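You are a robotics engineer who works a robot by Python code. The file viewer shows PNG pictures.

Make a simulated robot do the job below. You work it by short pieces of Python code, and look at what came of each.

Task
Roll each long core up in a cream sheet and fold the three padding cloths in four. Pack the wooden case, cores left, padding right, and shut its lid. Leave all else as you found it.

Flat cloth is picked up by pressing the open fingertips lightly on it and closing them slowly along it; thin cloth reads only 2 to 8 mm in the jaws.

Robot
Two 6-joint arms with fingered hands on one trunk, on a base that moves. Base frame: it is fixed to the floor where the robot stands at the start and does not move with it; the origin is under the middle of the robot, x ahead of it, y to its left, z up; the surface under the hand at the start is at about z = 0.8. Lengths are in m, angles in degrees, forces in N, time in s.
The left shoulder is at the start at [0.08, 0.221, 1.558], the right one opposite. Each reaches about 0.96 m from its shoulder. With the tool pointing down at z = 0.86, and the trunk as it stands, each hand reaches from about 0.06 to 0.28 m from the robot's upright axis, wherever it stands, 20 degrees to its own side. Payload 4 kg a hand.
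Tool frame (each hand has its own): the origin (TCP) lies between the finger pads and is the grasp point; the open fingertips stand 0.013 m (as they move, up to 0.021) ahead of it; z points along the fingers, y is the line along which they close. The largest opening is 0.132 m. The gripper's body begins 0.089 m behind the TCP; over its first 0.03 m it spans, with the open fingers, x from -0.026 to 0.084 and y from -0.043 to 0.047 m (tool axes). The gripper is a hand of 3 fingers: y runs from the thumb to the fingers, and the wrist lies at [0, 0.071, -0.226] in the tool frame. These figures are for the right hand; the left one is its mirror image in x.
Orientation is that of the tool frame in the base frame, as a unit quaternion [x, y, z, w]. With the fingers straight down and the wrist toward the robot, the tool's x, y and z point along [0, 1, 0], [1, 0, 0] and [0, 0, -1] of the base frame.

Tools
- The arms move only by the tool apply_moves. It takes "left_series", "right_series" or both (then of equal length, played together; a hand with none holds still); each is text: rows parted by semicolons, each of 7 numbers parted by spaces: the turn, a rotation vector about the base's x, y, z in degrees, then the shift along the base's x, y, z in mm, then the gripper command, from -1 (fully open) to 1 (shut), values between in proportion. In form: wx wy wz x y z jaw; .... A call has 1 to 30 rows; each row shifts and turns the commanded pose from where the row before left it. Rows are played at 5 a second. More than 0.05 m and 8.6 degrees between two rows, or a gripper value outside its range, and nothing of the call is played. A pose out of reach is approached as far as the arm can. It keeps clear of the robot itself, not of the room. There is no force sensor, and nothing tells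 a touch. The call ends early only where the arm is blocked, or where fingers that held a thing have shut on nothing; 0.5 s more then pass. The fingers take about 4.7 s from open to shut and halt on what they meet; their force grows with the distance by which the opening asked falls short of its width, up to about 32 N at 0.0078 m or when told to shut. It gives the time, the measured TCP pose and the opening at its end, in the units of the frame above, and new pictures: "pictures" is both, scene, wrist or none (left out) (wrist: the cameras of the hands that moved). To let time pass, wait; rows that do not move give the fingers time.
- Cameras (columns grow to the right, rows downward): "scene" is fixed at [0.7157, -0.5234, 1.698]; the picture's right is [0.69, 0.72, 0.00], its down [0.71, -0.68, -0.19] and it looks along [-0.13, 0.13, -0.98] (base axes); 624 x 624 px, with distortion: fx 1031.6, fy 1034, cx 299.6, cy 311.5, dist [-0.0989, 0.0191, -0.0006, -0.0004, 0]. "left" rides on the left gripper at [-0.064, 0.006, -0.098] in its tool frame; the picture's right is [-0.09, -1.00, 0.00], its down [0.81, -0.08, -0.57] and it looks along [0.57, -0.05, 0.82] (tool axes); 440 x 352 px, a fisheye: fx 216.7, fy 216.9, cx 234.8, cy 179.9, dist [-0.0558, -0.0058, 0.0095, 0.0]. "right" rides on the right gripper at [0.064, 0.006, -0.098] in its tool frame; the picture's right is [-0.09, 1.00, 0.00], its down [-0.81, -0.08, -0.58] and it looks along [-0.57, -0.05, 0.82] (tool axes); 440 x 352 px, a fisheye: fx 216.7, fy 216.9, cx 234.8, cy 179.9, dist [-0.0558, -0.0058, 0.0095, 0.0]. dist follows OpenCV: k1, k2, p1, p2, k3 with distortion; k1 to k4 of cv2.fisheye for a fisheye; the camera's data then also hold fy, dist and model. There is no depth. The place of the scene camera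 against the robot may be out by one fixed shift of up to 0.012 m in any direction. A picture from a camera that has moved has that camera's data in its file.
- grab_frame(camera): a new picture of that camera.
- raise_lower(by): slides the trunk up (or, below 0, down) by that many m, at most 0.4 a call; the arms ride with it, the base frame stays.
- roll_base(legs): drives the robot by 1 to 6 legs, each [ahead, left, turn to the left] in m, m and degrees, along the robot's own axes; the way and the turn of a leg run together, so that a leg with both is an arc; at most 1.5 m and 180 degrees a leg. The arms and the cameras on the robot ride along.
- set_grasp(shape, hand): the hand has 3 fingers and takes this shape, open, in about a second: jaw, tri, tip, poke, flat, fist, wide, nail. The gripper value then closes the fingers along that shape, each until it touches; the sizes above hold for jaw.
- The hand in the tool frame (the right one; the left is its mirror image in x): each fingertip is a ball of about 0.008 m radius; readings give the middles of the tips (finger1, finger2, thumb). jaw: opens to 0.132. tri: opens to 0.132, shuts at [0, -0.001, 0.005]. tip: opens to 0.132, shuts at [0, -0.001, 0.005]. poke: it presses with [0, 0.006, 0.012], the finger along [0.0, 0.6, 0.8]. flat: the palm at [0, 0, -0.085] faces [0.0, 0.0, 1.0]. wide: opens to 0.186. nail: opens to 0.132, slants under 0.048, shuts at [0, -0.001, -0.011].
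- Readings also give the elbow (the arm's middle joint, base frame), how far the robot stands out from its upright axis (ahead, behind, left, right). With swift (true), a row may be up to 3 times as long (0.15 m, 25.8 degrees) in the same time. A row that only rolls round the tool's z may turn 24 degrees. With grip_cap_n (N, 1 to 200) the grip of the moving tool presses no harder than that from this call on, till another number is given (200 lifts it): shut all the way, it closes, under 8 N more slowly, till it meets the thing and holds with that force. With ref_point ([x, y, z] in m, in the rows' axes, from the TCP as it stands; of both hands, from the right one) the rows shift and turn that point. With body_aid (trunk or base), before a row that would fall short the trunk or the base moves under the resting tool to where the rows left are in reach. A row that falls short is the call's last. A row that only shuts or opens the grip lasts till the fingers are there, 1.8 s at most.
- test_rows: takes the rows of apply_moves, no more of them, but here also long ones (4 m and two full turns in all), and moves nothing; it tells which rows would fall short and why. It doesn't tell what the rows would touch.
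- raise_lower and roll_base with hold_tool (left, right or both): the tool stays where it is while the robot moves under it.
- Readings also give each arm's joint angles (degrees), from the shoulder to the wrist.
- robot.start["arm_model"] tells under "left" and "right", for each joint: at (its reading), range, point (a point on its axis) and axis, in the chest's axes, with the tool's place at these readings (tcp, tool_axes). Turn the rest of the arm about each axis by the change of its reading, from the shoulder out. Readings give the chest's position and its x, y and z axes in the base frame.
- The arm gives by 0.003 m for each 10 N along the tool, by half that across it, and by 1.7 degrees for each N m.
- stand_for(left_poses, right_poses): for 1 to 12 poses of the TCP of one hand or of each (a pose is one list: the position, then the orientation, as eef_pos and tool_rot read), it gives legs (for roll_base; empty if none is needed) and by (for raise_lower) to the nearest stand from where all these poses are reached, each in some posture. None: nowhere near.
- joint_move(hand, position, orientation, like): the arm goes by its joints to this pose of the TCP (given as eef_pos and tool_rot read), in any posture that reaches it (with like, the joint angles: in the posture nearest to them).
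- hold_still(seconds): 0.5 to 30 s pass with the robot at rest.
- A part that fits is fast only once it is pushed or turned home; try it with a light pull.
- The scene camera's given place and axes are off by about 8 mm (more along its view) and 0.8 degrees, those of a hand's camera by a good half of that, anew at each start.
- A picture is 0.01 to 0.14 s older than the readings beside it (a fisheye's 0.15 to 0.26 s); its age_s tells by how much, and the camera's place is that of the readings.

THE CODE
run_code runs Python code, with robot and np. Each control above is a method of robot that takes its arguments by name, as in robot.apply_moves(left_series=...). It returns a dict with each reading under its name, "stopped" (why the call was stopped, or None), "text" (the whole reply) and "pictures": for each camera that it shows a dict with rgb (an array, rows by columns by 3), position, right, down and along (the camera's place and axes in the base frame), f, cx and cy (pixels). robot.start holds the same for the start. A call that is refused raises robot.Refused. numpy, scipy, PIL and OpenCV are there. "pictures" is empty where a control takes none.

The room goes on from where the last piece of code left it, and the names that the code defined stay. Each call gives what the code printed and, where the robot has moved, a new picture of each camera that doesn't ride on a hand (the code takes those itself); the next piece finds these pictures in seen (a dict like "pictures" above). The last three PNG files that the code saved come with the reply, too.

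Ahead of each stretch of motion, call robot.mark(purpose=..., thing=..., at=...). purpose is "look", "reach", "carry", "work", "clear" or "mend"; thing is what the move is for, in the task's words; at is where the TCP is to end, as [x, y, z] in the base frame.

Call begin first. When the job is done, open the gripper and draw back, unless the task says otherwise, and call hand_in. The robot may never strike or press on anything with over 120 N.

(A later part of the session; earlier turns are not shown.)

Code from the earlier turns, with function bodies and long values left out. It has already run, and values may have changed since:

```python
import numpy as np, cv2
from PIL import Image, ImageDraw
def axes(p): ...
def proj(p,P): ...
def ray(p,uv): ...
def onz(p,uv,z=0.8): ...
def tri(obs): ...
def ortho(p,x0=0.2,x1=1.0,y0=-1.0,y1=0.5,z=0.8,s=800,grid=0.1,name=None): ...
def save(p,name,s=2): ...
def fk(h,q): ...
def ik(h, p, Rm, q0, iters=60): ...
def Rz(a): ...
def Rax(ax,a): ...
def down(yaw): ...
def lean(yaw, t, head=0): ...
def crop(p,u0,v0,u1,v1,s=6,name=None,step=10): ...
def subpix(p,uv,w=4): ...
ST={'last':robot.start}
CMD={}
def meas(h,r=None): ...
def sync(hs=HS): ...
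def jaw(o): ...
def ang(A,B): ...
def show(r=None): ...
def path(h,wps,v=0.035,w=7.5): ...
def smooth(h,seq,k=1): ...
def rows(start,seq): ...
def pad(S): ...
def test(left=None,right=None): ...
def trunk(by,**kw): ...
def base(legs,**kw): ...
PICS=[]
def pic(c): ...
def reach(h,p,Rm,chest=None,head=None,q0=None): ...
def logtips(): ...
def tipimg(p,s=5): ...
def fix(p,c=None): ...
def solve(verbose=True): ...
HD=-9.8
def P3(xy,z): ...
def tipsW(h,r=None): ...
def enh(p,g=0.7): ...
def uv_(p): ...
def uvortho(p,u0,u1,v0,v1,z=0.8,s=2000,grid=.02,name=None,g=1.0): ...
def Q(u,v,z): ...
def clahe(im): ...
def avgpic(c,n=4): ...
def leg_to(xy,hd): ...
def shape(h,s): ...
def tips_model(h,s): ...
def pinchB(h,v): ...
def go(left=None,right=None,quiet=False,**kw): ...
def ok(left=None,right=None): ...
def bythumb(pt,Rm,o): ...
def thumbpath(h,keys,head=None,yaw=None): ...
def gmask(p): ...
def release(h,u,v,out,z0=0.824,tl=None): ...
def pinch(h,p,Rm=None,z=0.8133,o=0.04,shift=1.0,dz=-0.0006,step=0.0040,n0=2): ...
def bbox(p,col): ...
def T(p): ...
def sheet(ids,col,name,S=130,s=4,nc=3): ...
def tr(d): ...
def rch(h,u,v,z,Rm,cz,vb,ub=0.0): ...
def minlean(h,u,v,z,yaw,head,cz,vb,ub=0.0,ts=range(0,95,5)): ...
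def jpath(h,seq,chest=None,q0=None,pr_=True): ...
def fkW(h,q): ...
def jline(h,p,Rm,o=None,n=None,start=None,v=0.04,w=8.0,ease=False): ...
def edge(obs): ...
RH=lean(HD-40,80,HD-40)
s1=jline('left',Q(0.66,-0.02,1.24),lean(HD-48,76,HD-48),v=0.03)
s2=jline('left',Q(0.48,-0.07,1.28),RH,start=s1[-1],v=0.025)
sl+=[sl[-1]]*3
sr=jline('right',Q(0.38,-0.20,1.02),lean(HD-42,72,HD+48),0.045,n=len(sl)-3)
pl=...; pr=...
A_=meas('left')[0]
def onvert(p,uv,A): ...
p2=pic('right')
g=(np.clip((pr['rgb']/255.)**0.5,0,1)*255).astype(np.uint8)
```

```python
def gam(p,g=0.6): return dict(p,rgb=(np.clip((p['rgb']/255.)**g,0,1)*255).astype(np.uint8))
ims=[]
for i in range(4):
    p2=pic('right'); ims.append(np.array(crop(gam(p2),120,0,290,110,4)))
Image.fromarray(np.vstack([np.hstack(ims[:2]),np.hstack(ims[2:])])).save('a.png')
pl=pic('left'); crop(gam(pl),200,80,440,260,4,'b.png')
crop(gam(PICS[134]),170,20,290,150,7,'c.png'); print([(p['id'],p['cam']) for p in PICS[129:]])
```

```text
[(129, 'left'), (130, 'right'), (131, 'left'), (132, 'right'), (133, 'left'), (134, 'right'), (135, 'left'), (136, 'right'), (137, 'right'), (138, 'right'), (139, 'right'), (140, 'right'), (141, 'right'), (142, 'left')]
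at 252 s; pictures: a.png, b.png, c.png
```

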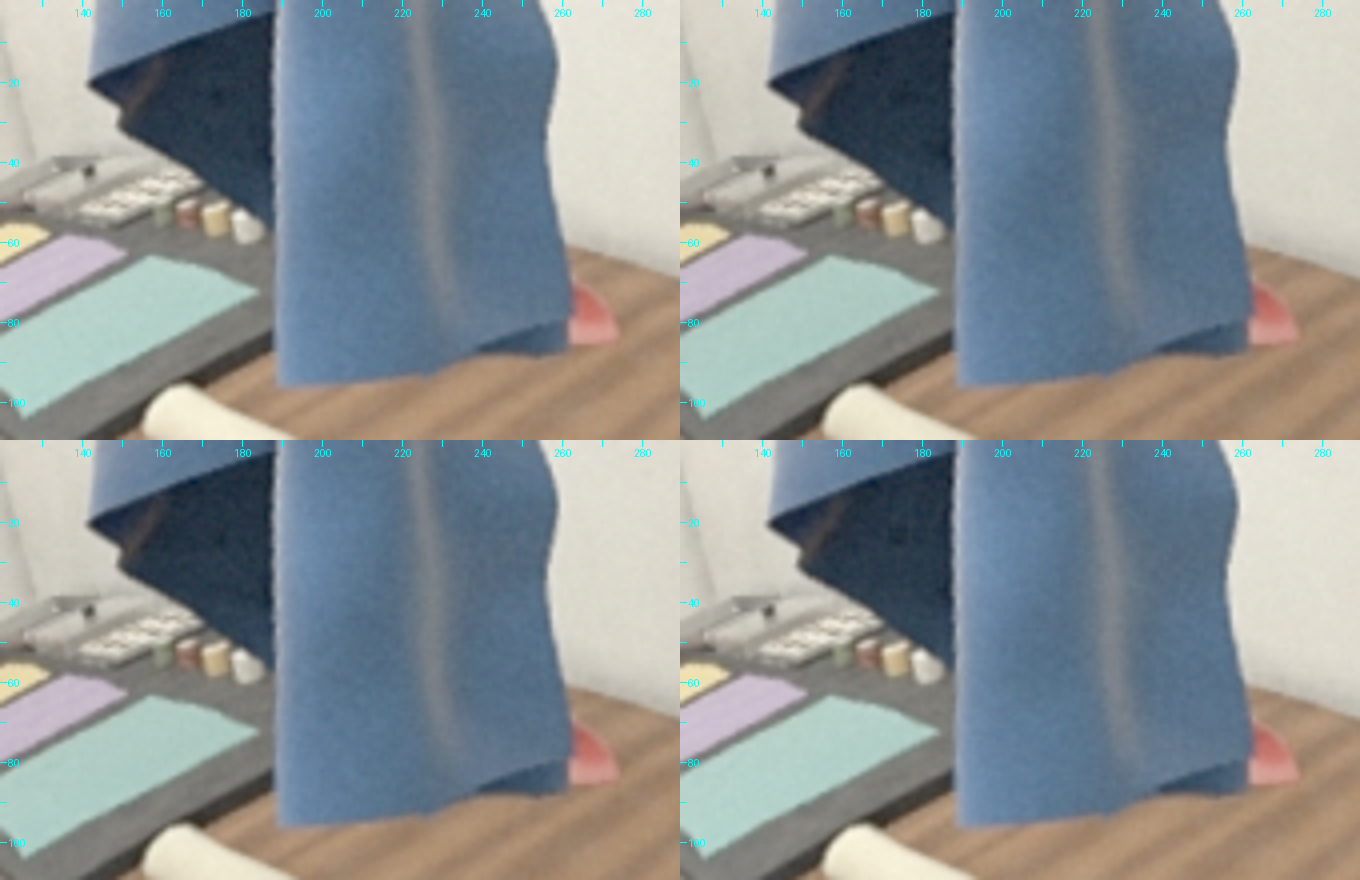

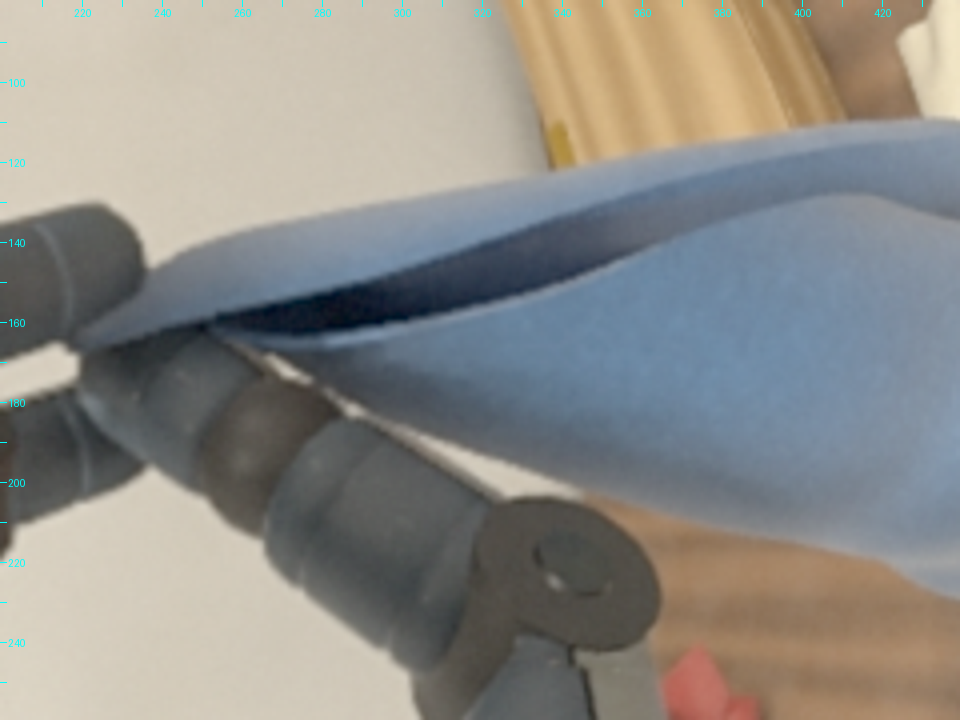

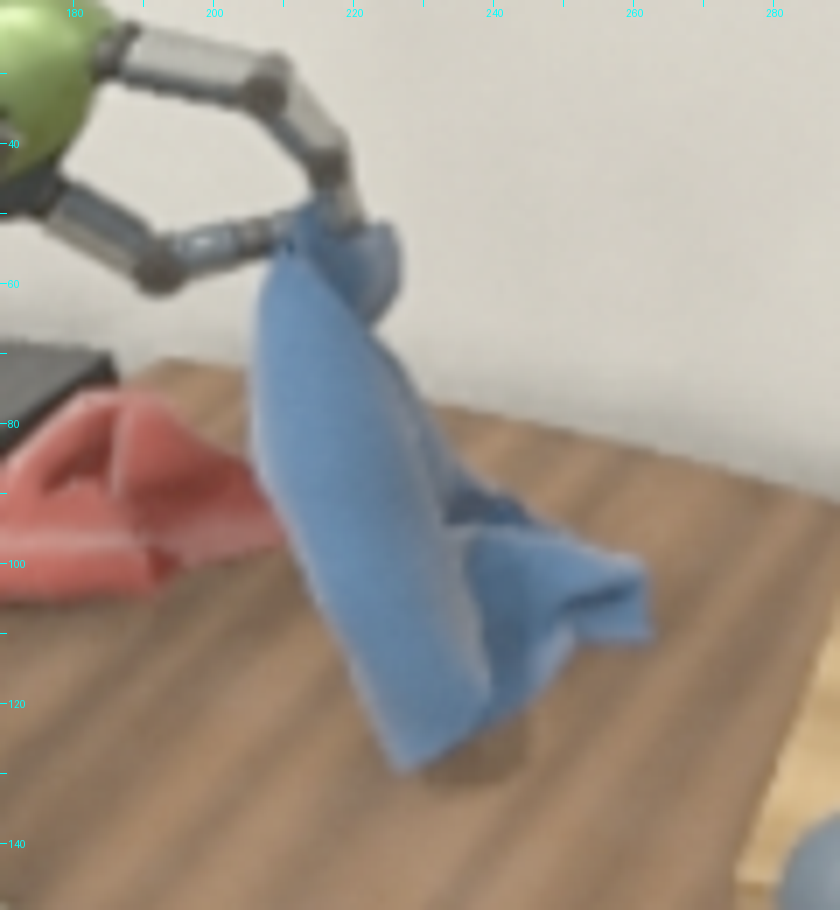

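```python
p=fix(PICS[141]); d=ray(p,(188.5,96))[0]
for t in np.arange(0.18,0.36,0.02):
    X=p['position']+t*d; print(round(t,2),T(X).round(3),np.linalg.norm(X-A_).round(3))
# the straight edge AB seen by both cameras
def plane(p,a,b):
    p=fix(p); n=np.cross(ray(p,a)[0],ray(p,b)[0]); n/=np.linalg.norm(n); return n,n@p['position']
nL,cL=plane(PICS[142],(400,121),(438,117))
t=(cL-nL@p['position'])/(nL@d); print('by left edge',T(p['position']+t*d).round(3))
for hd_ in (-10,10,25):
    for uv in ((0.52,-0.02),(0.55,0.02),(0.55,0.08)):
        q,e=rch('left',*uv,1.27,lean(HD+hd_,80,HD+hd_),1.575,-0.12); print(hd_,uv,np.round(q).astype(int).tolist(),round(e,3))
for hd_ in (10,25,40):
    for t in (55,70):
        q,e=rch('right',0.52,-0.03,1.0,lean(HD+hd_-90,t,HD+hd_),1.575,-0.12); print('R',hd_,t,np.round(q).astype(int).tolist(),round(e,3))
```

```text
0.18 [ 0.408 -0.116  1.025] 0.269
0.2 [ 0.416 -0.1    1.016] 0.274
0.22 [ 0.424 -0.084  1.006] 0.28
0.24 [ 0.432 -0.069  0.997] 0.288
0.26 [ 0.44  -0.053  0.987] 0.297
0.28 [ 0.448 -0.037  0.978] 0.306
0.3 [ 0.456 -0.022  0.968] 0.317
0.32 [ 0.464 -0.006  0.959] 0.329
0.34 [0.472 0.01  0.949] 0.341
by left edge [ 0.404 -0.124  1.03 ]
-10 (0.52, -0.02) [-20, -12, 0, 139, -6, -88, 8] 0.0
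-10 (0.55, 0.02) [-10, -9, 0, 136, 0, -88, 0] 0.0
-10 (0.55, 0.08) [3, -9, 0, 137, 8, -89, -10] 0.0
10 (0.52, -0.02) [-34, -7, 0, 134, -27, -96, 33] 0.0
10 (0.55, 0.02) [-24, -6, 0, 133, -21, -93, 26] 0.0
10 (0.55, 0.08) [-13, -8, 0, 136, -14, -90, 18] 0.0
25 (0.52, -0.02) [-40, 0, 0, 127, -37, -105, 48] 0.0
25 (0.55, 0.02) [-31, 0, 0, 127, -33, -101, 42] 0.0
25 (0.55, 0.08) [-21, -4, 0, 131, -28, -97, 35] 0.0
R 10 55 [-37, -5, 0, 89, 39, -27, 70] 0.0
R 10 70 [-39, -6, 0, 81, 85, -12, 15] 0.0
R 25 55 [-28, -4, 0, 88, 58, -45, 44] 0.0
R 25 70 [-29, -6, 0, 81, 84, -37, 9] 0.0
R 40 55 [-21, 0, 0, 84, 64, -65, 31] 0.0
R 40 70 [-20, -2, 0, 77, 81, -60, 5] 0.0
at 252 s; pictures: none, as the robot has not moved
```

```python
sl=smooth('left',jline('left',Q(0.56,0.02,1.27),lean(HD+10,80,HD+10),n=12),3)
sr=smooth('right',jline('right',Q(0.43,-0.11,1.04),lean(HD+22-90,70,HD+22),0.04,n=12),3)
if ok(sl,sr):
    robot.mark(purpose='reach',thing='second corner of the blue padding cloth',at=sr[-1][0].tolist())
    go(sl,sr)
```

```text
12 rows: every row is in reach
left fingertips at the last pose, as now bent (base frame): [[0.56, -0.088, 1.276], [0.558, -0.064, 1.272], [0.554, -0.076, 1.267]]
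right fingertips at the last pose, as now bent (base frame): [[0.42, -0.21, 1.05], [0.413, -0.212, 1.027], [0.401, -0.149, 1.039]]
t 254.6 stopped None base [-0.0185, -0.1208, -10.2] chest z 1.575
left [ 0.5547 -0.0765  1.2705] err mm [-0.5 -0.9  0.5] ang 0.3 open 0.0012 q [-23, -5, 0, 134, -20, -93, 26]
right [ 0.4048 -0.1817  1.0407] err mm [-0.2 -0.1  0.7] ang 0.3 open 0.0397 q [-26, -26, 0, 105, 80, -37, 15]
at 255 s; pictures: scene
```

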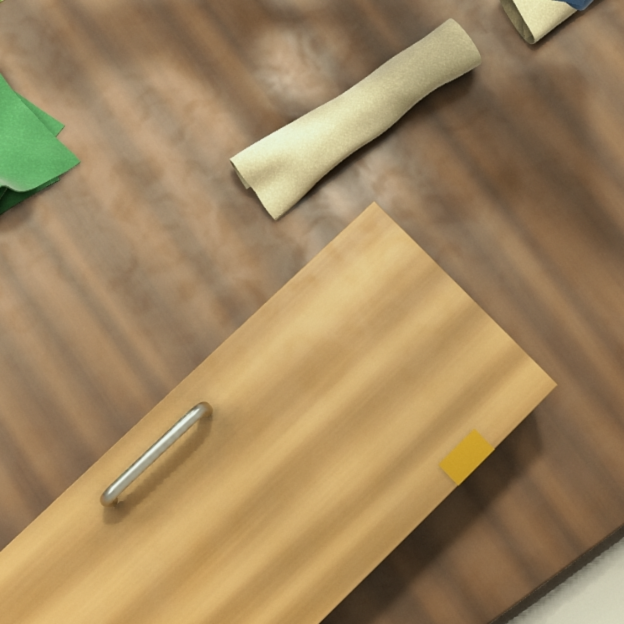

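```python
pl=avgpic('left',2); pr=avgpic('right',3); save(gam(pl,.8),'l.png'); save(gam(pr,.7),'r.png'); crop(gam(pr),150,0,320,150,6,'a.png')
```

```text
at 257 s; pictures: l.png, r.png, a.png
```

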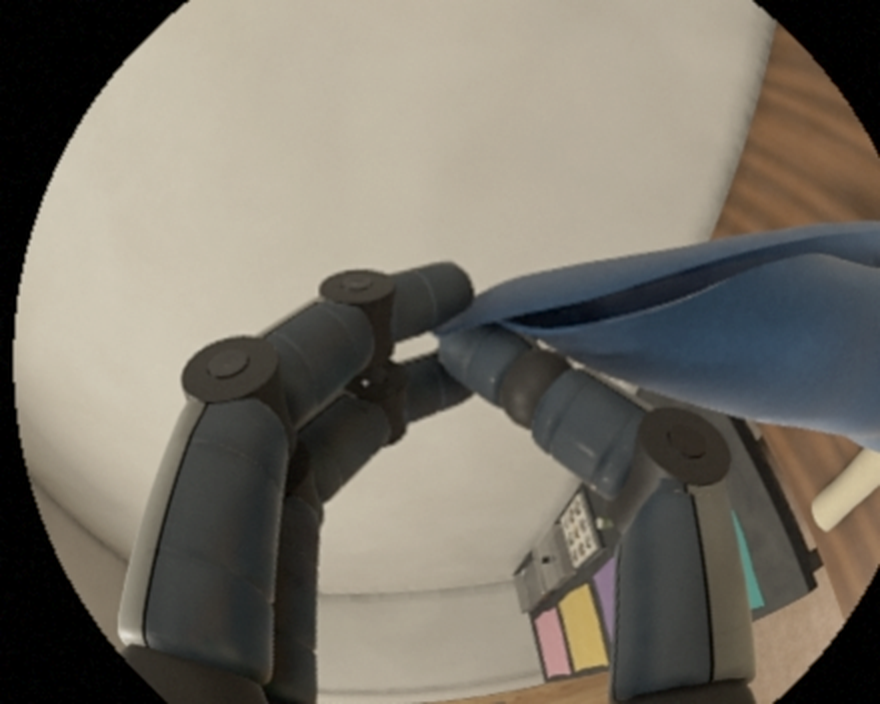

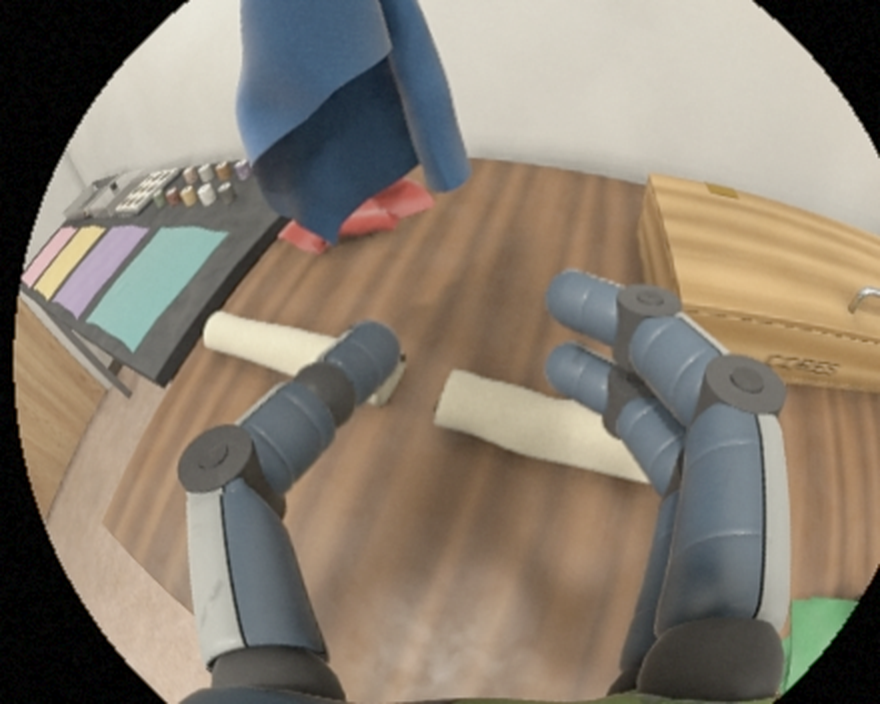

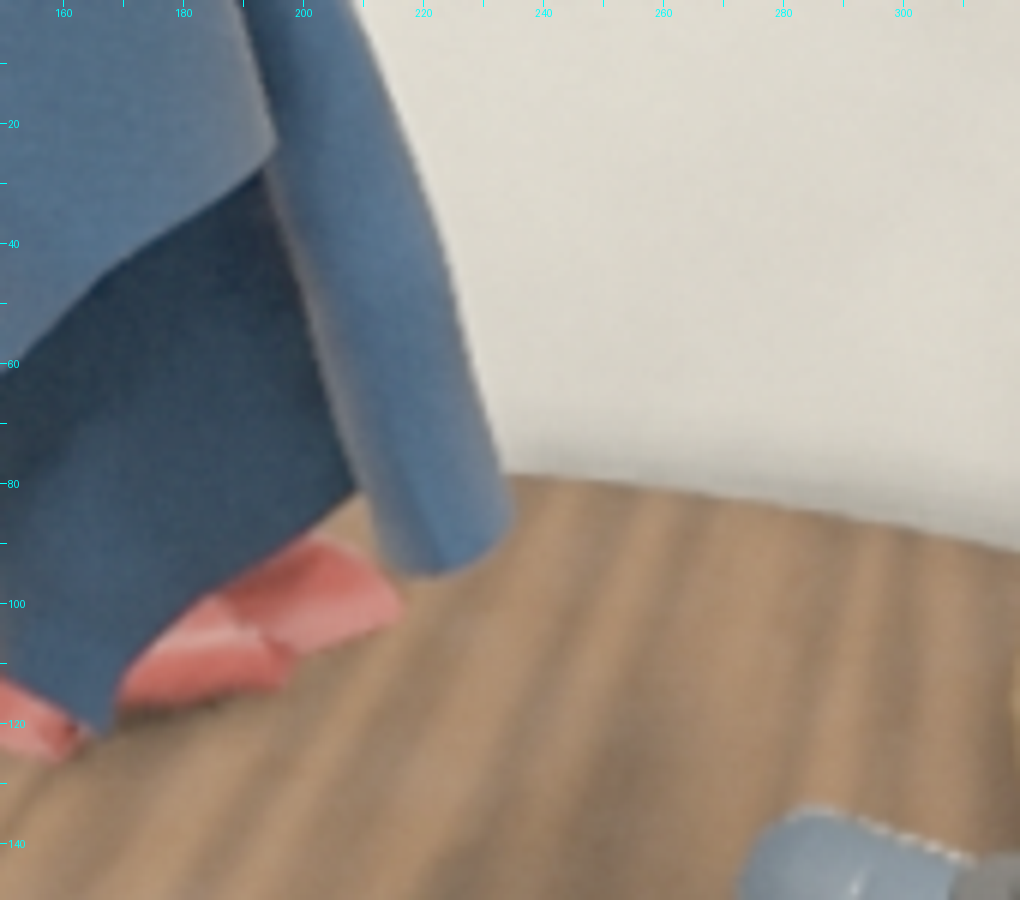

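```python
A2=meas('left')[0]
def moved(p,A0,A1,dyaw):
    q=dict(fix(p)); Rr=Rz(dyaw); q['position']=A1+Rr@(q['position']-A0)
    for k in ('right','down','along'): q[k]=Rr@np.asarray(q[k])
    return q
p1=moved(PICS[141],A_,A2,50)
def tt(obs):
    X,e=tri(obs); print(T(X).round(3),'dist',np.linalg.norm(X-A2).round(3),np.round(np.array(e)*1000,1)); return X
crop(gam(pl),300,90,440,240,6,'b.png')
D_=tt([(fix(pr),(195,25)),(fix(pl),(410,128))])
print('in first view',proj(p1,D_))
tt([(fix(pr),(125,82)),(p1,(142,20))])
for uv in [(214,93),(222,95),(234,86)]: tt([(fix(pr),uv),(p1,(188.5,96))])
for uv in [(226,93),(251,89),(260,87)]: tt([(fix(pr),(166,122)),(p1,uv)])
crop(gam(pr),100,0,250,135,7,'a.png')
```

```text
[ 0.597 -0.003  1.079] dist 0.196 [1.4 1.4]
in first view [247.96978087   7.03855347]
[0.481 0.007 1.075] dist 0.211 [9.4 9.4]
[ 0.542 -0.045  1.008] dist 0.271 [4.7 4.7]
[ 0.543 -0.051  1.009] dist 0.272 [1.5 1.5]
[ 0.549 -0.064  1.017] dist 0.267 [2.5 2.5]
[0.554 0.054 0.946] dist 0.327 [0.8 0.8]
[0.585 0.087 0.925] dist 0.353 [9.1 9.1]
[0.597 0.1   0.917] dist 0.364 [13.3 13.3]
at 257 s; pictures: b.png, a.png
```

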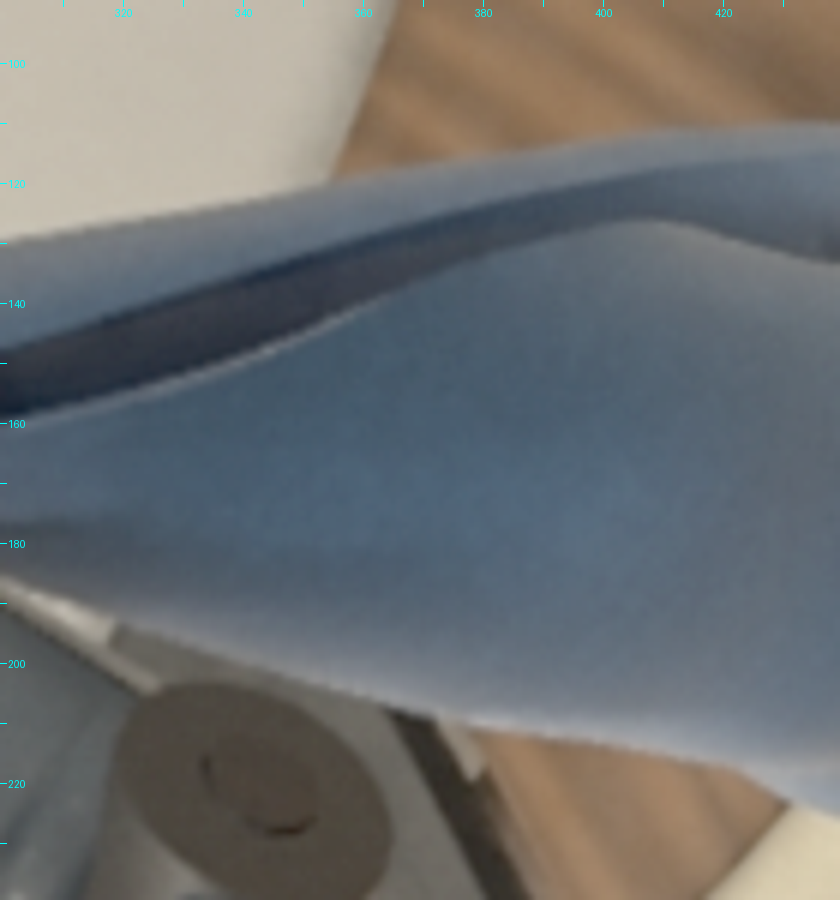

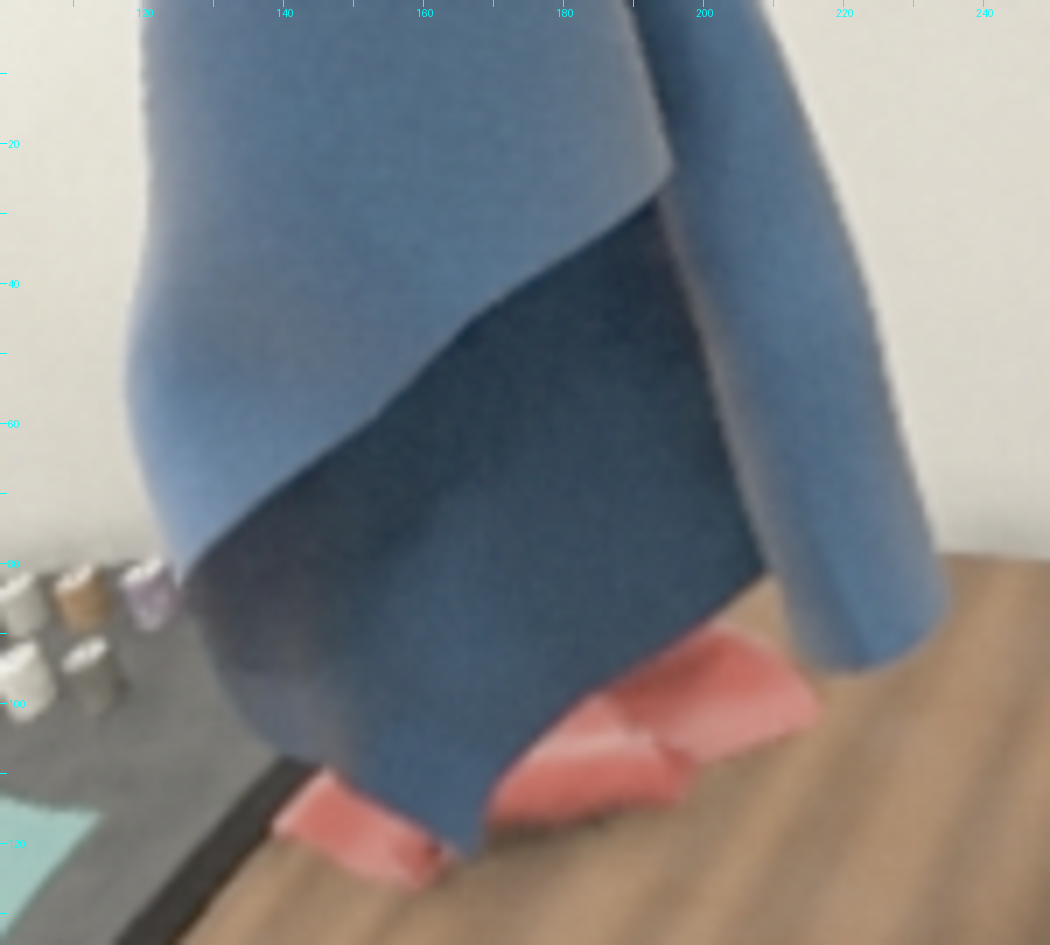

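```python
PR2=pr
RB=lean(HD+15-90,72,HD+15)
sl=smooth('left',jline('left',Q(0.56,0.02,1.27),lean(HD+26,80,HD+26),n=7),3)
sr=smooth('right',jline('right',Q(0.562,-0.052,1.02)-0.065*RB[:,2],RB,0.04,n=7),3)
if ok(sl,sr):
    robot.mark(purpose='reach',thing='second corner of the blue padding cloth',at=Q(0.565,-0.052,1.02).tolist())
    go(sl,sr)
```

```text
7 rows: every row is in reach
left fingertips at the last pose, as now bent (base frame): [[0.563, -0.086, 1.276], [0.555, -0.064, 1.272], [0.554, -0.076, 1.267]]
right fingertips at the last pose, as now bent (base frame): [[0.494, -0.18, 1.051], [0.487, -0.18, 1.028], [0.484, -0.123, 1.04]]
t 258.9 stopped None base [-0.0185, -0.1208, -10.2] chest z 1.575
left [ 0.5547 -0.0766  1.2708] err mm [-0.5 -1.   0.8] ang 0.2 open 0.0012 q [-31, 1, 0, 127, -33, -101, 43]
right [ 0.4826 -0.1528  1.0407] err mm [-0.8 -0.3  0.6] ang 0.2 open 0.0397 q [-33, -14, 0, 95, 76, -23, 20]
at 259 s; pictures: scene
```

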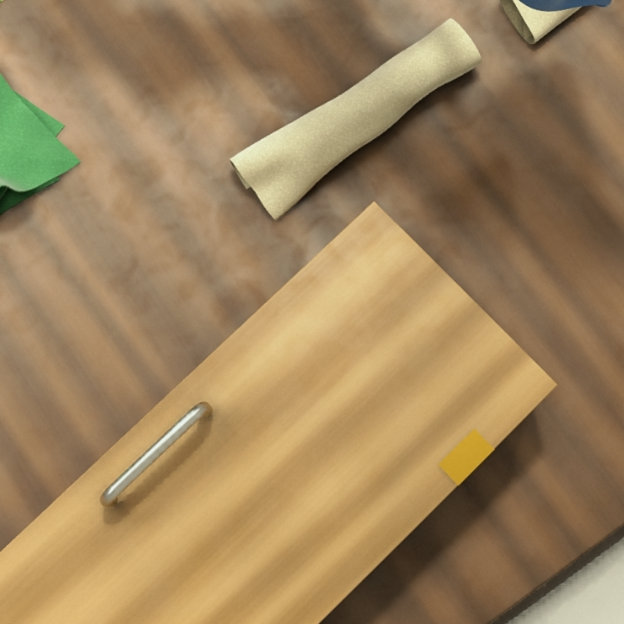

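```python
pl=avgpic('left',2); pr=avgpic('right',3); save(gam(pr,.7),'r.png'); crop(gam(pr),170,20,300,170,6,'a.png')
```

```text
at 259 s; pictures: r.png, a.png
```

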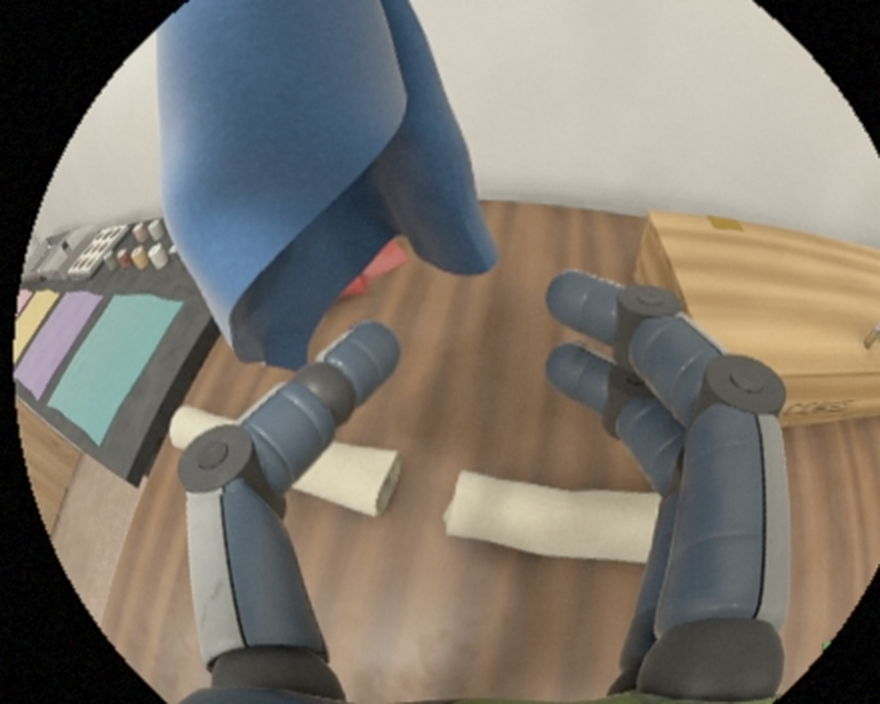

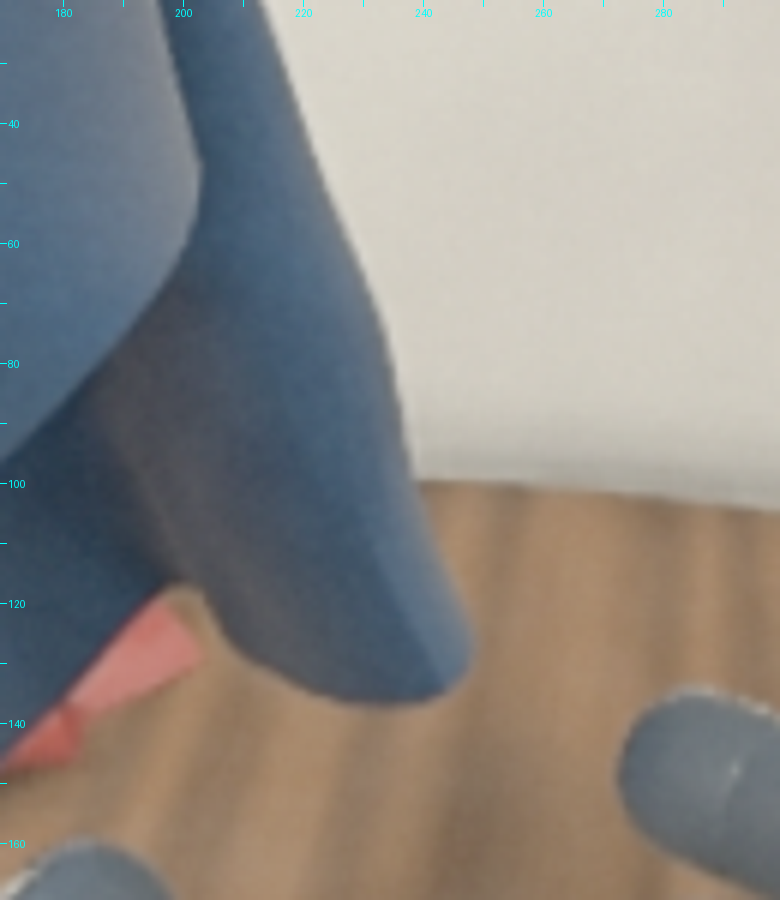

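```python
A3=meas('left')[0]
v1=moved(PICS[141],A_,A3,66); v2=moved(PR2,A2,A3,16); v3=fix(pr); A2_old=A2; A2=A3
ps=avgpic('scene',2); sc_=fix(ps)
print('apex'); ap=tt([(v1,(188.5,96)),(v2,(224,95)),(v3,(240,135))])
print('C'); tt([(v1,(226,93)),(v2,(166,122)),(v3,(150,185))])
print('D side apex'); dd=tt([(v2,(195,25)),(v3,(203,50))]); print(proj(v1,dd),proj(fix(pl),dd))
print('left low'); tt([(v2,(125,82)),(v3,(115,165))])
d=ray(v1,(262,79))[0]
for t in np.arange(0.18,0.34,0.02):
    X=v1['position']+t*d; print(round(t,2),T(X).round(3),np.linalg.norm(X-A3).round(3),proj(v2,X).round(0),proj(v3,X).round(0),proj(sc_,X).round(0))
print(proj(sc_,ap))
crop(gam(ps),500,0,624,40,8,'a.png')
```

```text
apex
[ 0.565 -0.055  1.01 ] dist 0.271 [1.4 0.9 1.3]
C
[0.544 0.052 0.945] dist 0.328 [1.3 1.3 1.7]
D side apex
[ 0.555 -0.04   1.092] dist 0.189 [1.1 1.1]
[172.3401971    7.33203511] [457.79736044 139.12938536]
left low
[ 0.484 -0.012  1.063] dist 0.223 [2.8 2.8]
0.18 [ 0.624 -0.034  1.021] 0.264 [240.  63.] [232.  89.] [589.  24.]
0.2 [ 0.619 -0.017  1.012] 0.268 [228.  68.] [216.  98.] [600.  12.]
0.22 [0.614 0.    1.003] 0.274 [216.  73.] [200. 107.] [610.   1.]
0.24 [0.609 0.017 0.994] 0.281 [205.  77.] [186. 116.] [620. -10.]
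0.26 [0.604 0.035 0.986] 0.289 [195.  82.] [173. 124.] [630. -20.]
0.28 [0.598 0.052 0.977] 0.298 [186.  87.] [161. 132.] [640. -31.]
0.3 [0.593 0.069 0.968] 0.309 [178.  91.] [151. 140.] [649. -41.]
0.32 [0.588 0.086 0.959] 0.32 [170.  95.] [141. 147.] [658. -50.]
0.34 [0.583 0.103 0.95 ] 0.332 [163.  99.] [132. 153.] [667. -59.]
[513.37369569 -17.54441912]
at 259 s; pictures: a.png
```

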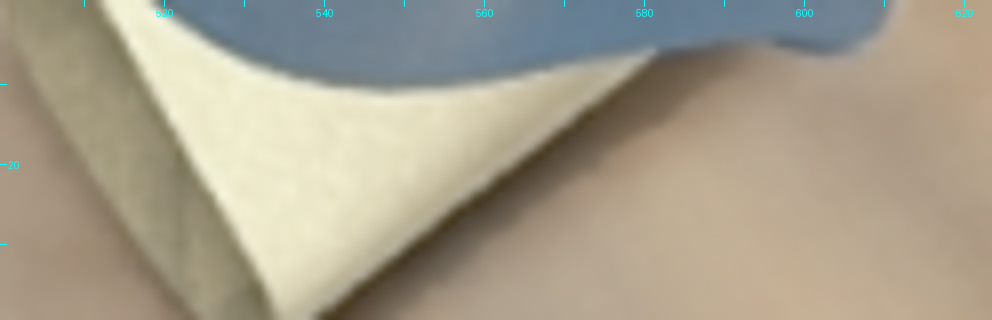

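```python
def spin(h,p1,h0,h1,t,n,ease=True):
    p0,R0_,o=CMD[h]; out=[]
    for i in range(1,n+1):
        f=i/n; f=0.5*f+0.5*(3*f*f-2*f**3) if ease else f
        out.append((p0+(p1-p0)*f,Rz((h1-h0)*f)@R0_,o))
    return out
sl=spin('left',Q(0.54,-0.04,1.27),26,-88,80,18)
sr=smooth('right',jline('right',Q(0.41,-0.19,1.03),lean(HD+45-90,72,HD+45),0.04,n=8),2)
j=jpath('left',sl,pr_=False); print([np.round(q).astype(int).tolist() for q,e in j[::4]+j[-1:]],max(e for q,e in j))
if ok(sl,sr):
    robot.mark(purpose='reach',thing='second corner of the blue padding cloth',at=sr[-1][0].tolist())
    go(sl,sr)
```

```text
[[-29, 0, 0, 127, -31, -99, 39], [-19, -7, 0, 135, -12, -90, 15], [-1, -6, 0, 134, 19, -92, -23], [9, 5, 0, 121, 39, -106, -52], [9, 16, 0, 107, 46, -115, -69], [9, 18, 0, 104, 46, -115, -72]] 0.01883325107226684
18 rows: every row is in reach
left fingertips at the last pose, as now bent (base frame): [[0.512, -0.135, 1.276], [0.536, -0.137, 1.272], [0.525, -0.131, 1.267]]
right fingertips at the last pose, as now bent (base frame): [[0.394, -0.275, 1.041], [0.389, -0.279, 1.017], [0.357, -0.231, 1.03]]
t 263.1 stopped None base [-0.0185, -0.1208, -10.2] chest z 1.575
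left [ 0.5272 -0.1313  1.2678] err mm [ 1.9  0.  -2.2] ang 5.1 open 0.001 q [9, 14, 0, 109, 46, -115, -69]
right [ 0.371  -0.2572  1.031 ] err mm [-0.7 -0.2  1. ] ang 0.4 open 0.0397 q [12, -20, 0, 98, 75, -96, -3]
at 263 s; pictures: scene
```

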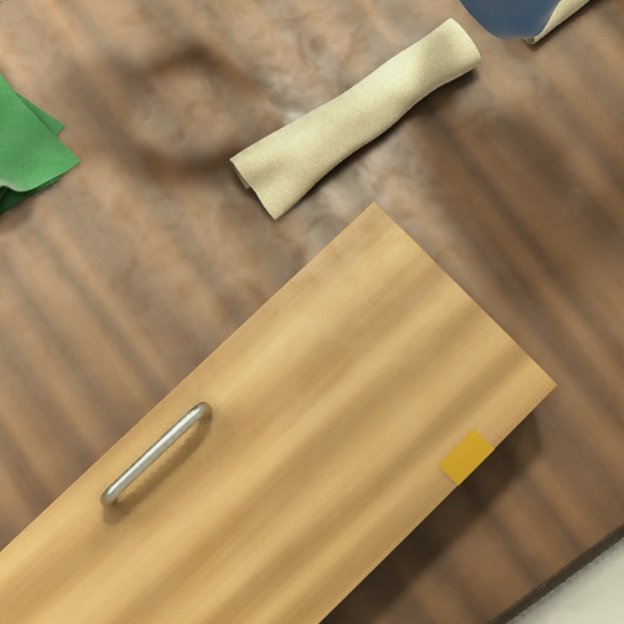

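```python
pl=avgpic('left',2); pr=avgpic('right',3); ps=avgpic('scene',2); save(gam(pr,.7),'r.png'); crop(gam(pr),140,0,310,150,6,'a.png'); crop(gam(ps),380,0,624,140,4,'b.png')
```

```text
at 266 s; pictures: r.png, a.png, b.png
```

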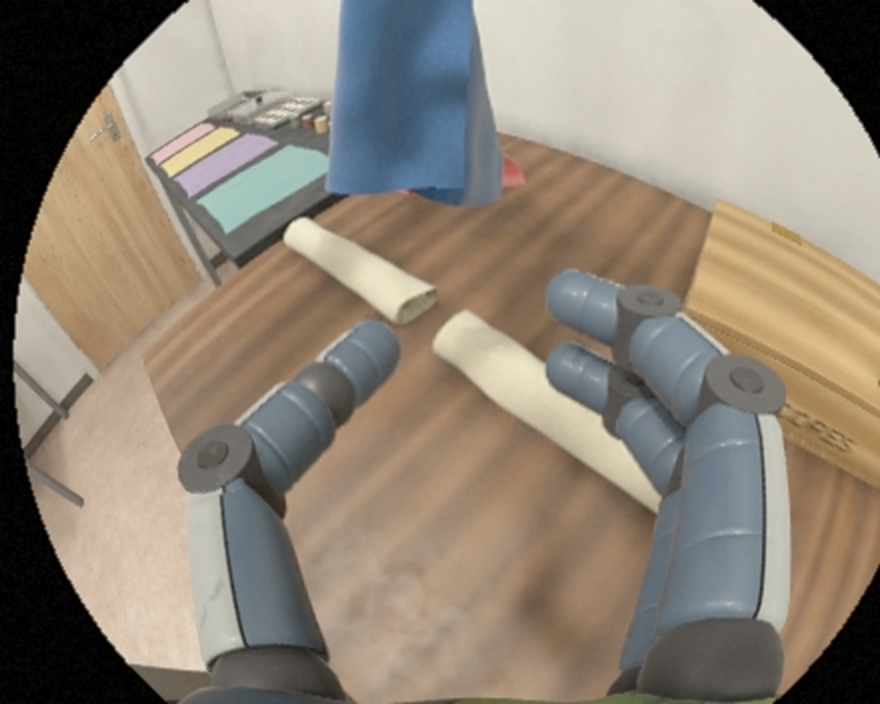

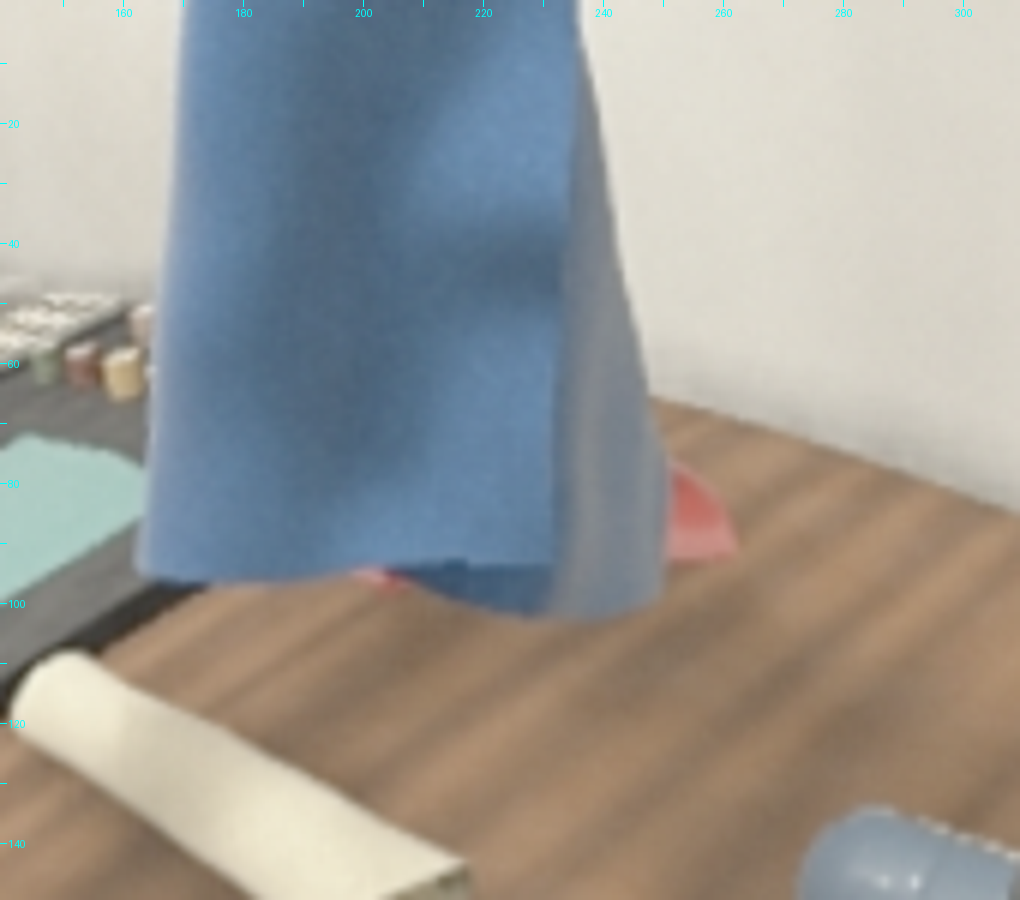

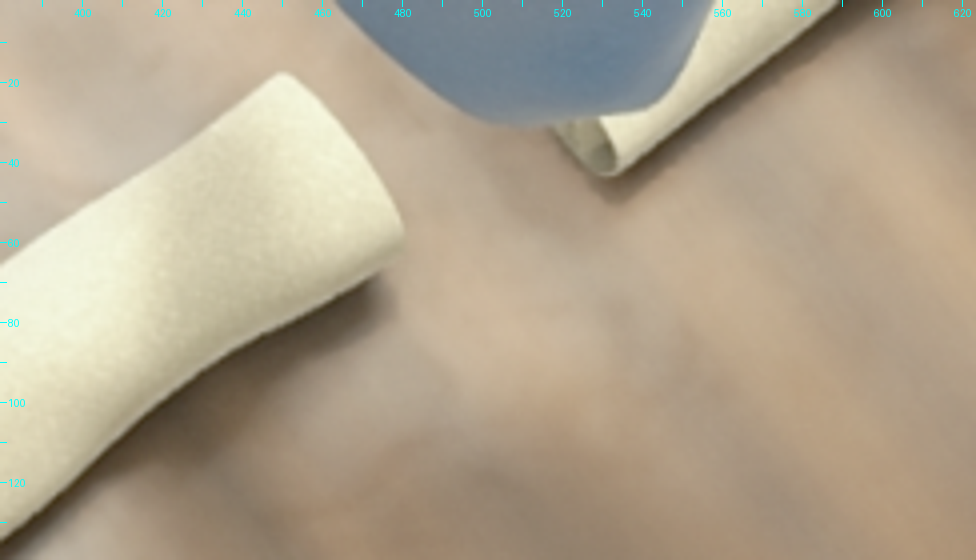

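```python
sync(['left']); A4,R4=meas('left')
def yawof(Rm):
    z=Rm[:,2]; ax=np.cross(z,[0,0,-1.]); a=np.degrees(np.arccos(-z[2])); R1=Rax(ax,a)@Rm if a>0.01 else Rm
    return np.degrees(np.arctan2(R1[1,1],R1[0,1]))-HD, a, np.degrees(np.arctan2(z[1],z[0]))-HD
print(yawof(R4)); y4=yawof(R4)[0]
A2=A4; v1=moved(PICS[141],A_,A4,y4+40); v4=fix(pr); PR4=pr
B_=tt([(v1,(262,79)),(v4,(231.5,93.5))]); print('scene',proj(fix(ps),B_))
ap4=A4+Rz(y4-26)@(ap-A3); print('apex',T(ap4).round(3),proj(v4,ap4))
for uv in [(500,31),(540,26)]:
    for z in (1.0,0.98): print(uv,T(onz(fix(ps),uv,z)[0]).round(3),proj(v4,onz(fix(ps),uv,z)[0]).round(0))
for yaw in (-130,-150,-170):
    for hd_,t in ((-70,75),(-50,70),(-30,70),(-50,55)):
        q,e=reach('left',Q(0.54,-0.02,1.27),lean(HD+yaw,t,HD+hd_),q0=ST['last']['left_joint angles']); print(yaw,hd_,t,np.round(q).astype(int).tolist(),round(e,3))
for hd_ in (60,75,90):
    q,e=rch('right',0.52,-0.05,1.01,lean(HD+hd_-90,72,HD+hd_),1.575,-0.12); print('R',hd_,np.round(q).astype(int).tolist(),round(e,3))
```

```text
(np.float64(-83.35310011036746), np.float64(80.49472316067651), np.float64(-82.84074554757144))
[ 0.51  -0.085  0.997] dist 0.276 [1. 1.]
scene [434.7764194  -44.56634942]
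apex [ 0.47  -0.02   1.007] [170.17374405  87.0024997 ]
(500, 31) [ 0.588 -0.082  1.   ] [270.  69.]
(500, 31) [ 0.582 -0.073  0.98 ] [262.  81.]
(540, 26) [ 0.601 -0.055  1.   ] [260.  62.]
(540, 26) [ 0.595 -0.045  0.98 ] [253.  73.]
-130 -70 75 [9, -1, 0, 125, 34, -75, -109] 0.0
-130 -50 70 [-2, -10, 0, 134, 6, -56, -101] 0.0
-130 -30 70 [-17, -16, 0, 135, -39, -46, -77] 0.0
-130 -50 55 [-6, -2, 0, 136, -4, -76, -105] 0.0
-150 -70 75 [10, -4, 0, 124, 42, -61, -130] 0.0
-150 -50 70 [0, -13, 0, 132, 15, -40, -124] 0.0
-150 -30 70 [-15, -18, 0, 133, -42, -29, -88] 0.0
-150 -50 55 [-4, -6, 0, 136, 3, -61, -124] 0.0
-170 -70 75 [11, -5, 0, 122, 58, -51, -157] 0.0
-170 -50 70 [2, -14, 0, 129, 40, -29, -161] 0.0
-170 -30 70 [-11, -19, 0, 130, -32, -11, -112] 0.0
-170 -50 55 [-1, -8, 0, 134, 19, -48, -150] 0.0
R 60 [-10, 8, 0, 66, 76, -88, -4] 0.0
R 75 [-8, 18, 0, 51, 70, -102, -13] 0.0
R 90 [-8, 40, 0, 13, 58, -107, -34] 0.0
at 266 s; pictures: none, as the robot has not moved
```

```python
sl=smooth('left',jline('left',Q(0.55,-0.06,1.27),lean(HD-150,64,HD-56),n=12),3)
RB=lean(HD+58-90,72,HD+58)
sr=smooth('right',jline('right',Q(0.497,-0.05,1.012)-0.085*RB[:,2],RB,0.036,n=12),3)
if ok(sl,sr):
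    robot.mark(purpose='reach',thing='second corner of the blue padding cloth',at=Q(0.497,-0.05,1.012).tolist())
    go(sl,sr)
```

```text
12 rows: every row is in reach
left fingertips at the last pose, as now bent (base frame): [[0.526, -0.153, 1.256], [0.531, -0.162, 1.279], [0.535, -0.152, 1.27]]
right fingertips at the last pose, as now bent (base frame): [[0.453, -0.206, 1.049], [0.449, -0.211, 1.026], [0.408, -0.172, 1.038]]
t 268.6 stopped None base [-0.0185, -0.1208, -10.2] chest z 1.575
left [ 0.5319 -0.1527  1.2699] err mm [ 0.1  0.  -0.1] ang 0.1 open 0.0006 q [-5, -7, 0, 132, 10, -53, -119]
right [ 0.4268 -0.1946  1.0392] err mm [-0.6 -0.5  0.9] ang 0.4 open 0.0362 q [-1, -8, 0, 89, 75, -96, 1]
at 269 s; pictures: scene
```

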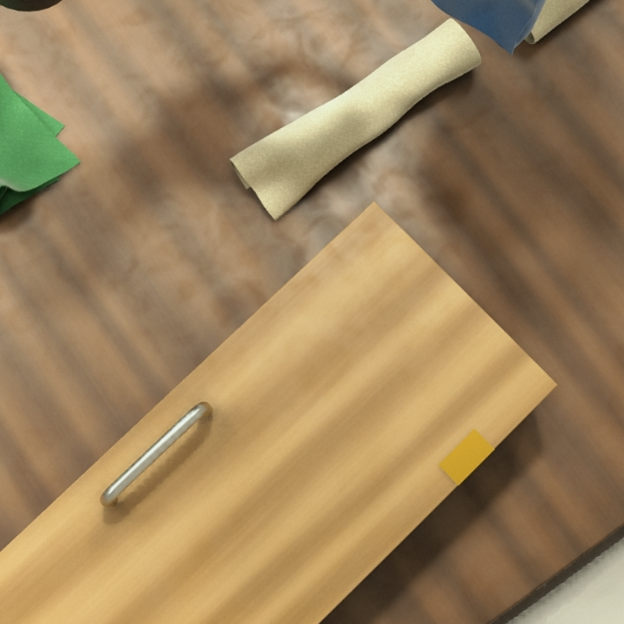

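```python
pl=avgpic('left',2); pr=avgpic('right',3); ps=avgpic('scene',2); save(gam(pr,.7),'r.png'); save(gam(pl,.7),'l.png'); crop(gam(pr),150,20,320,170,6,'a.png')
```

```text
at 270 s; pictures: r.png, l.png, a.png
```

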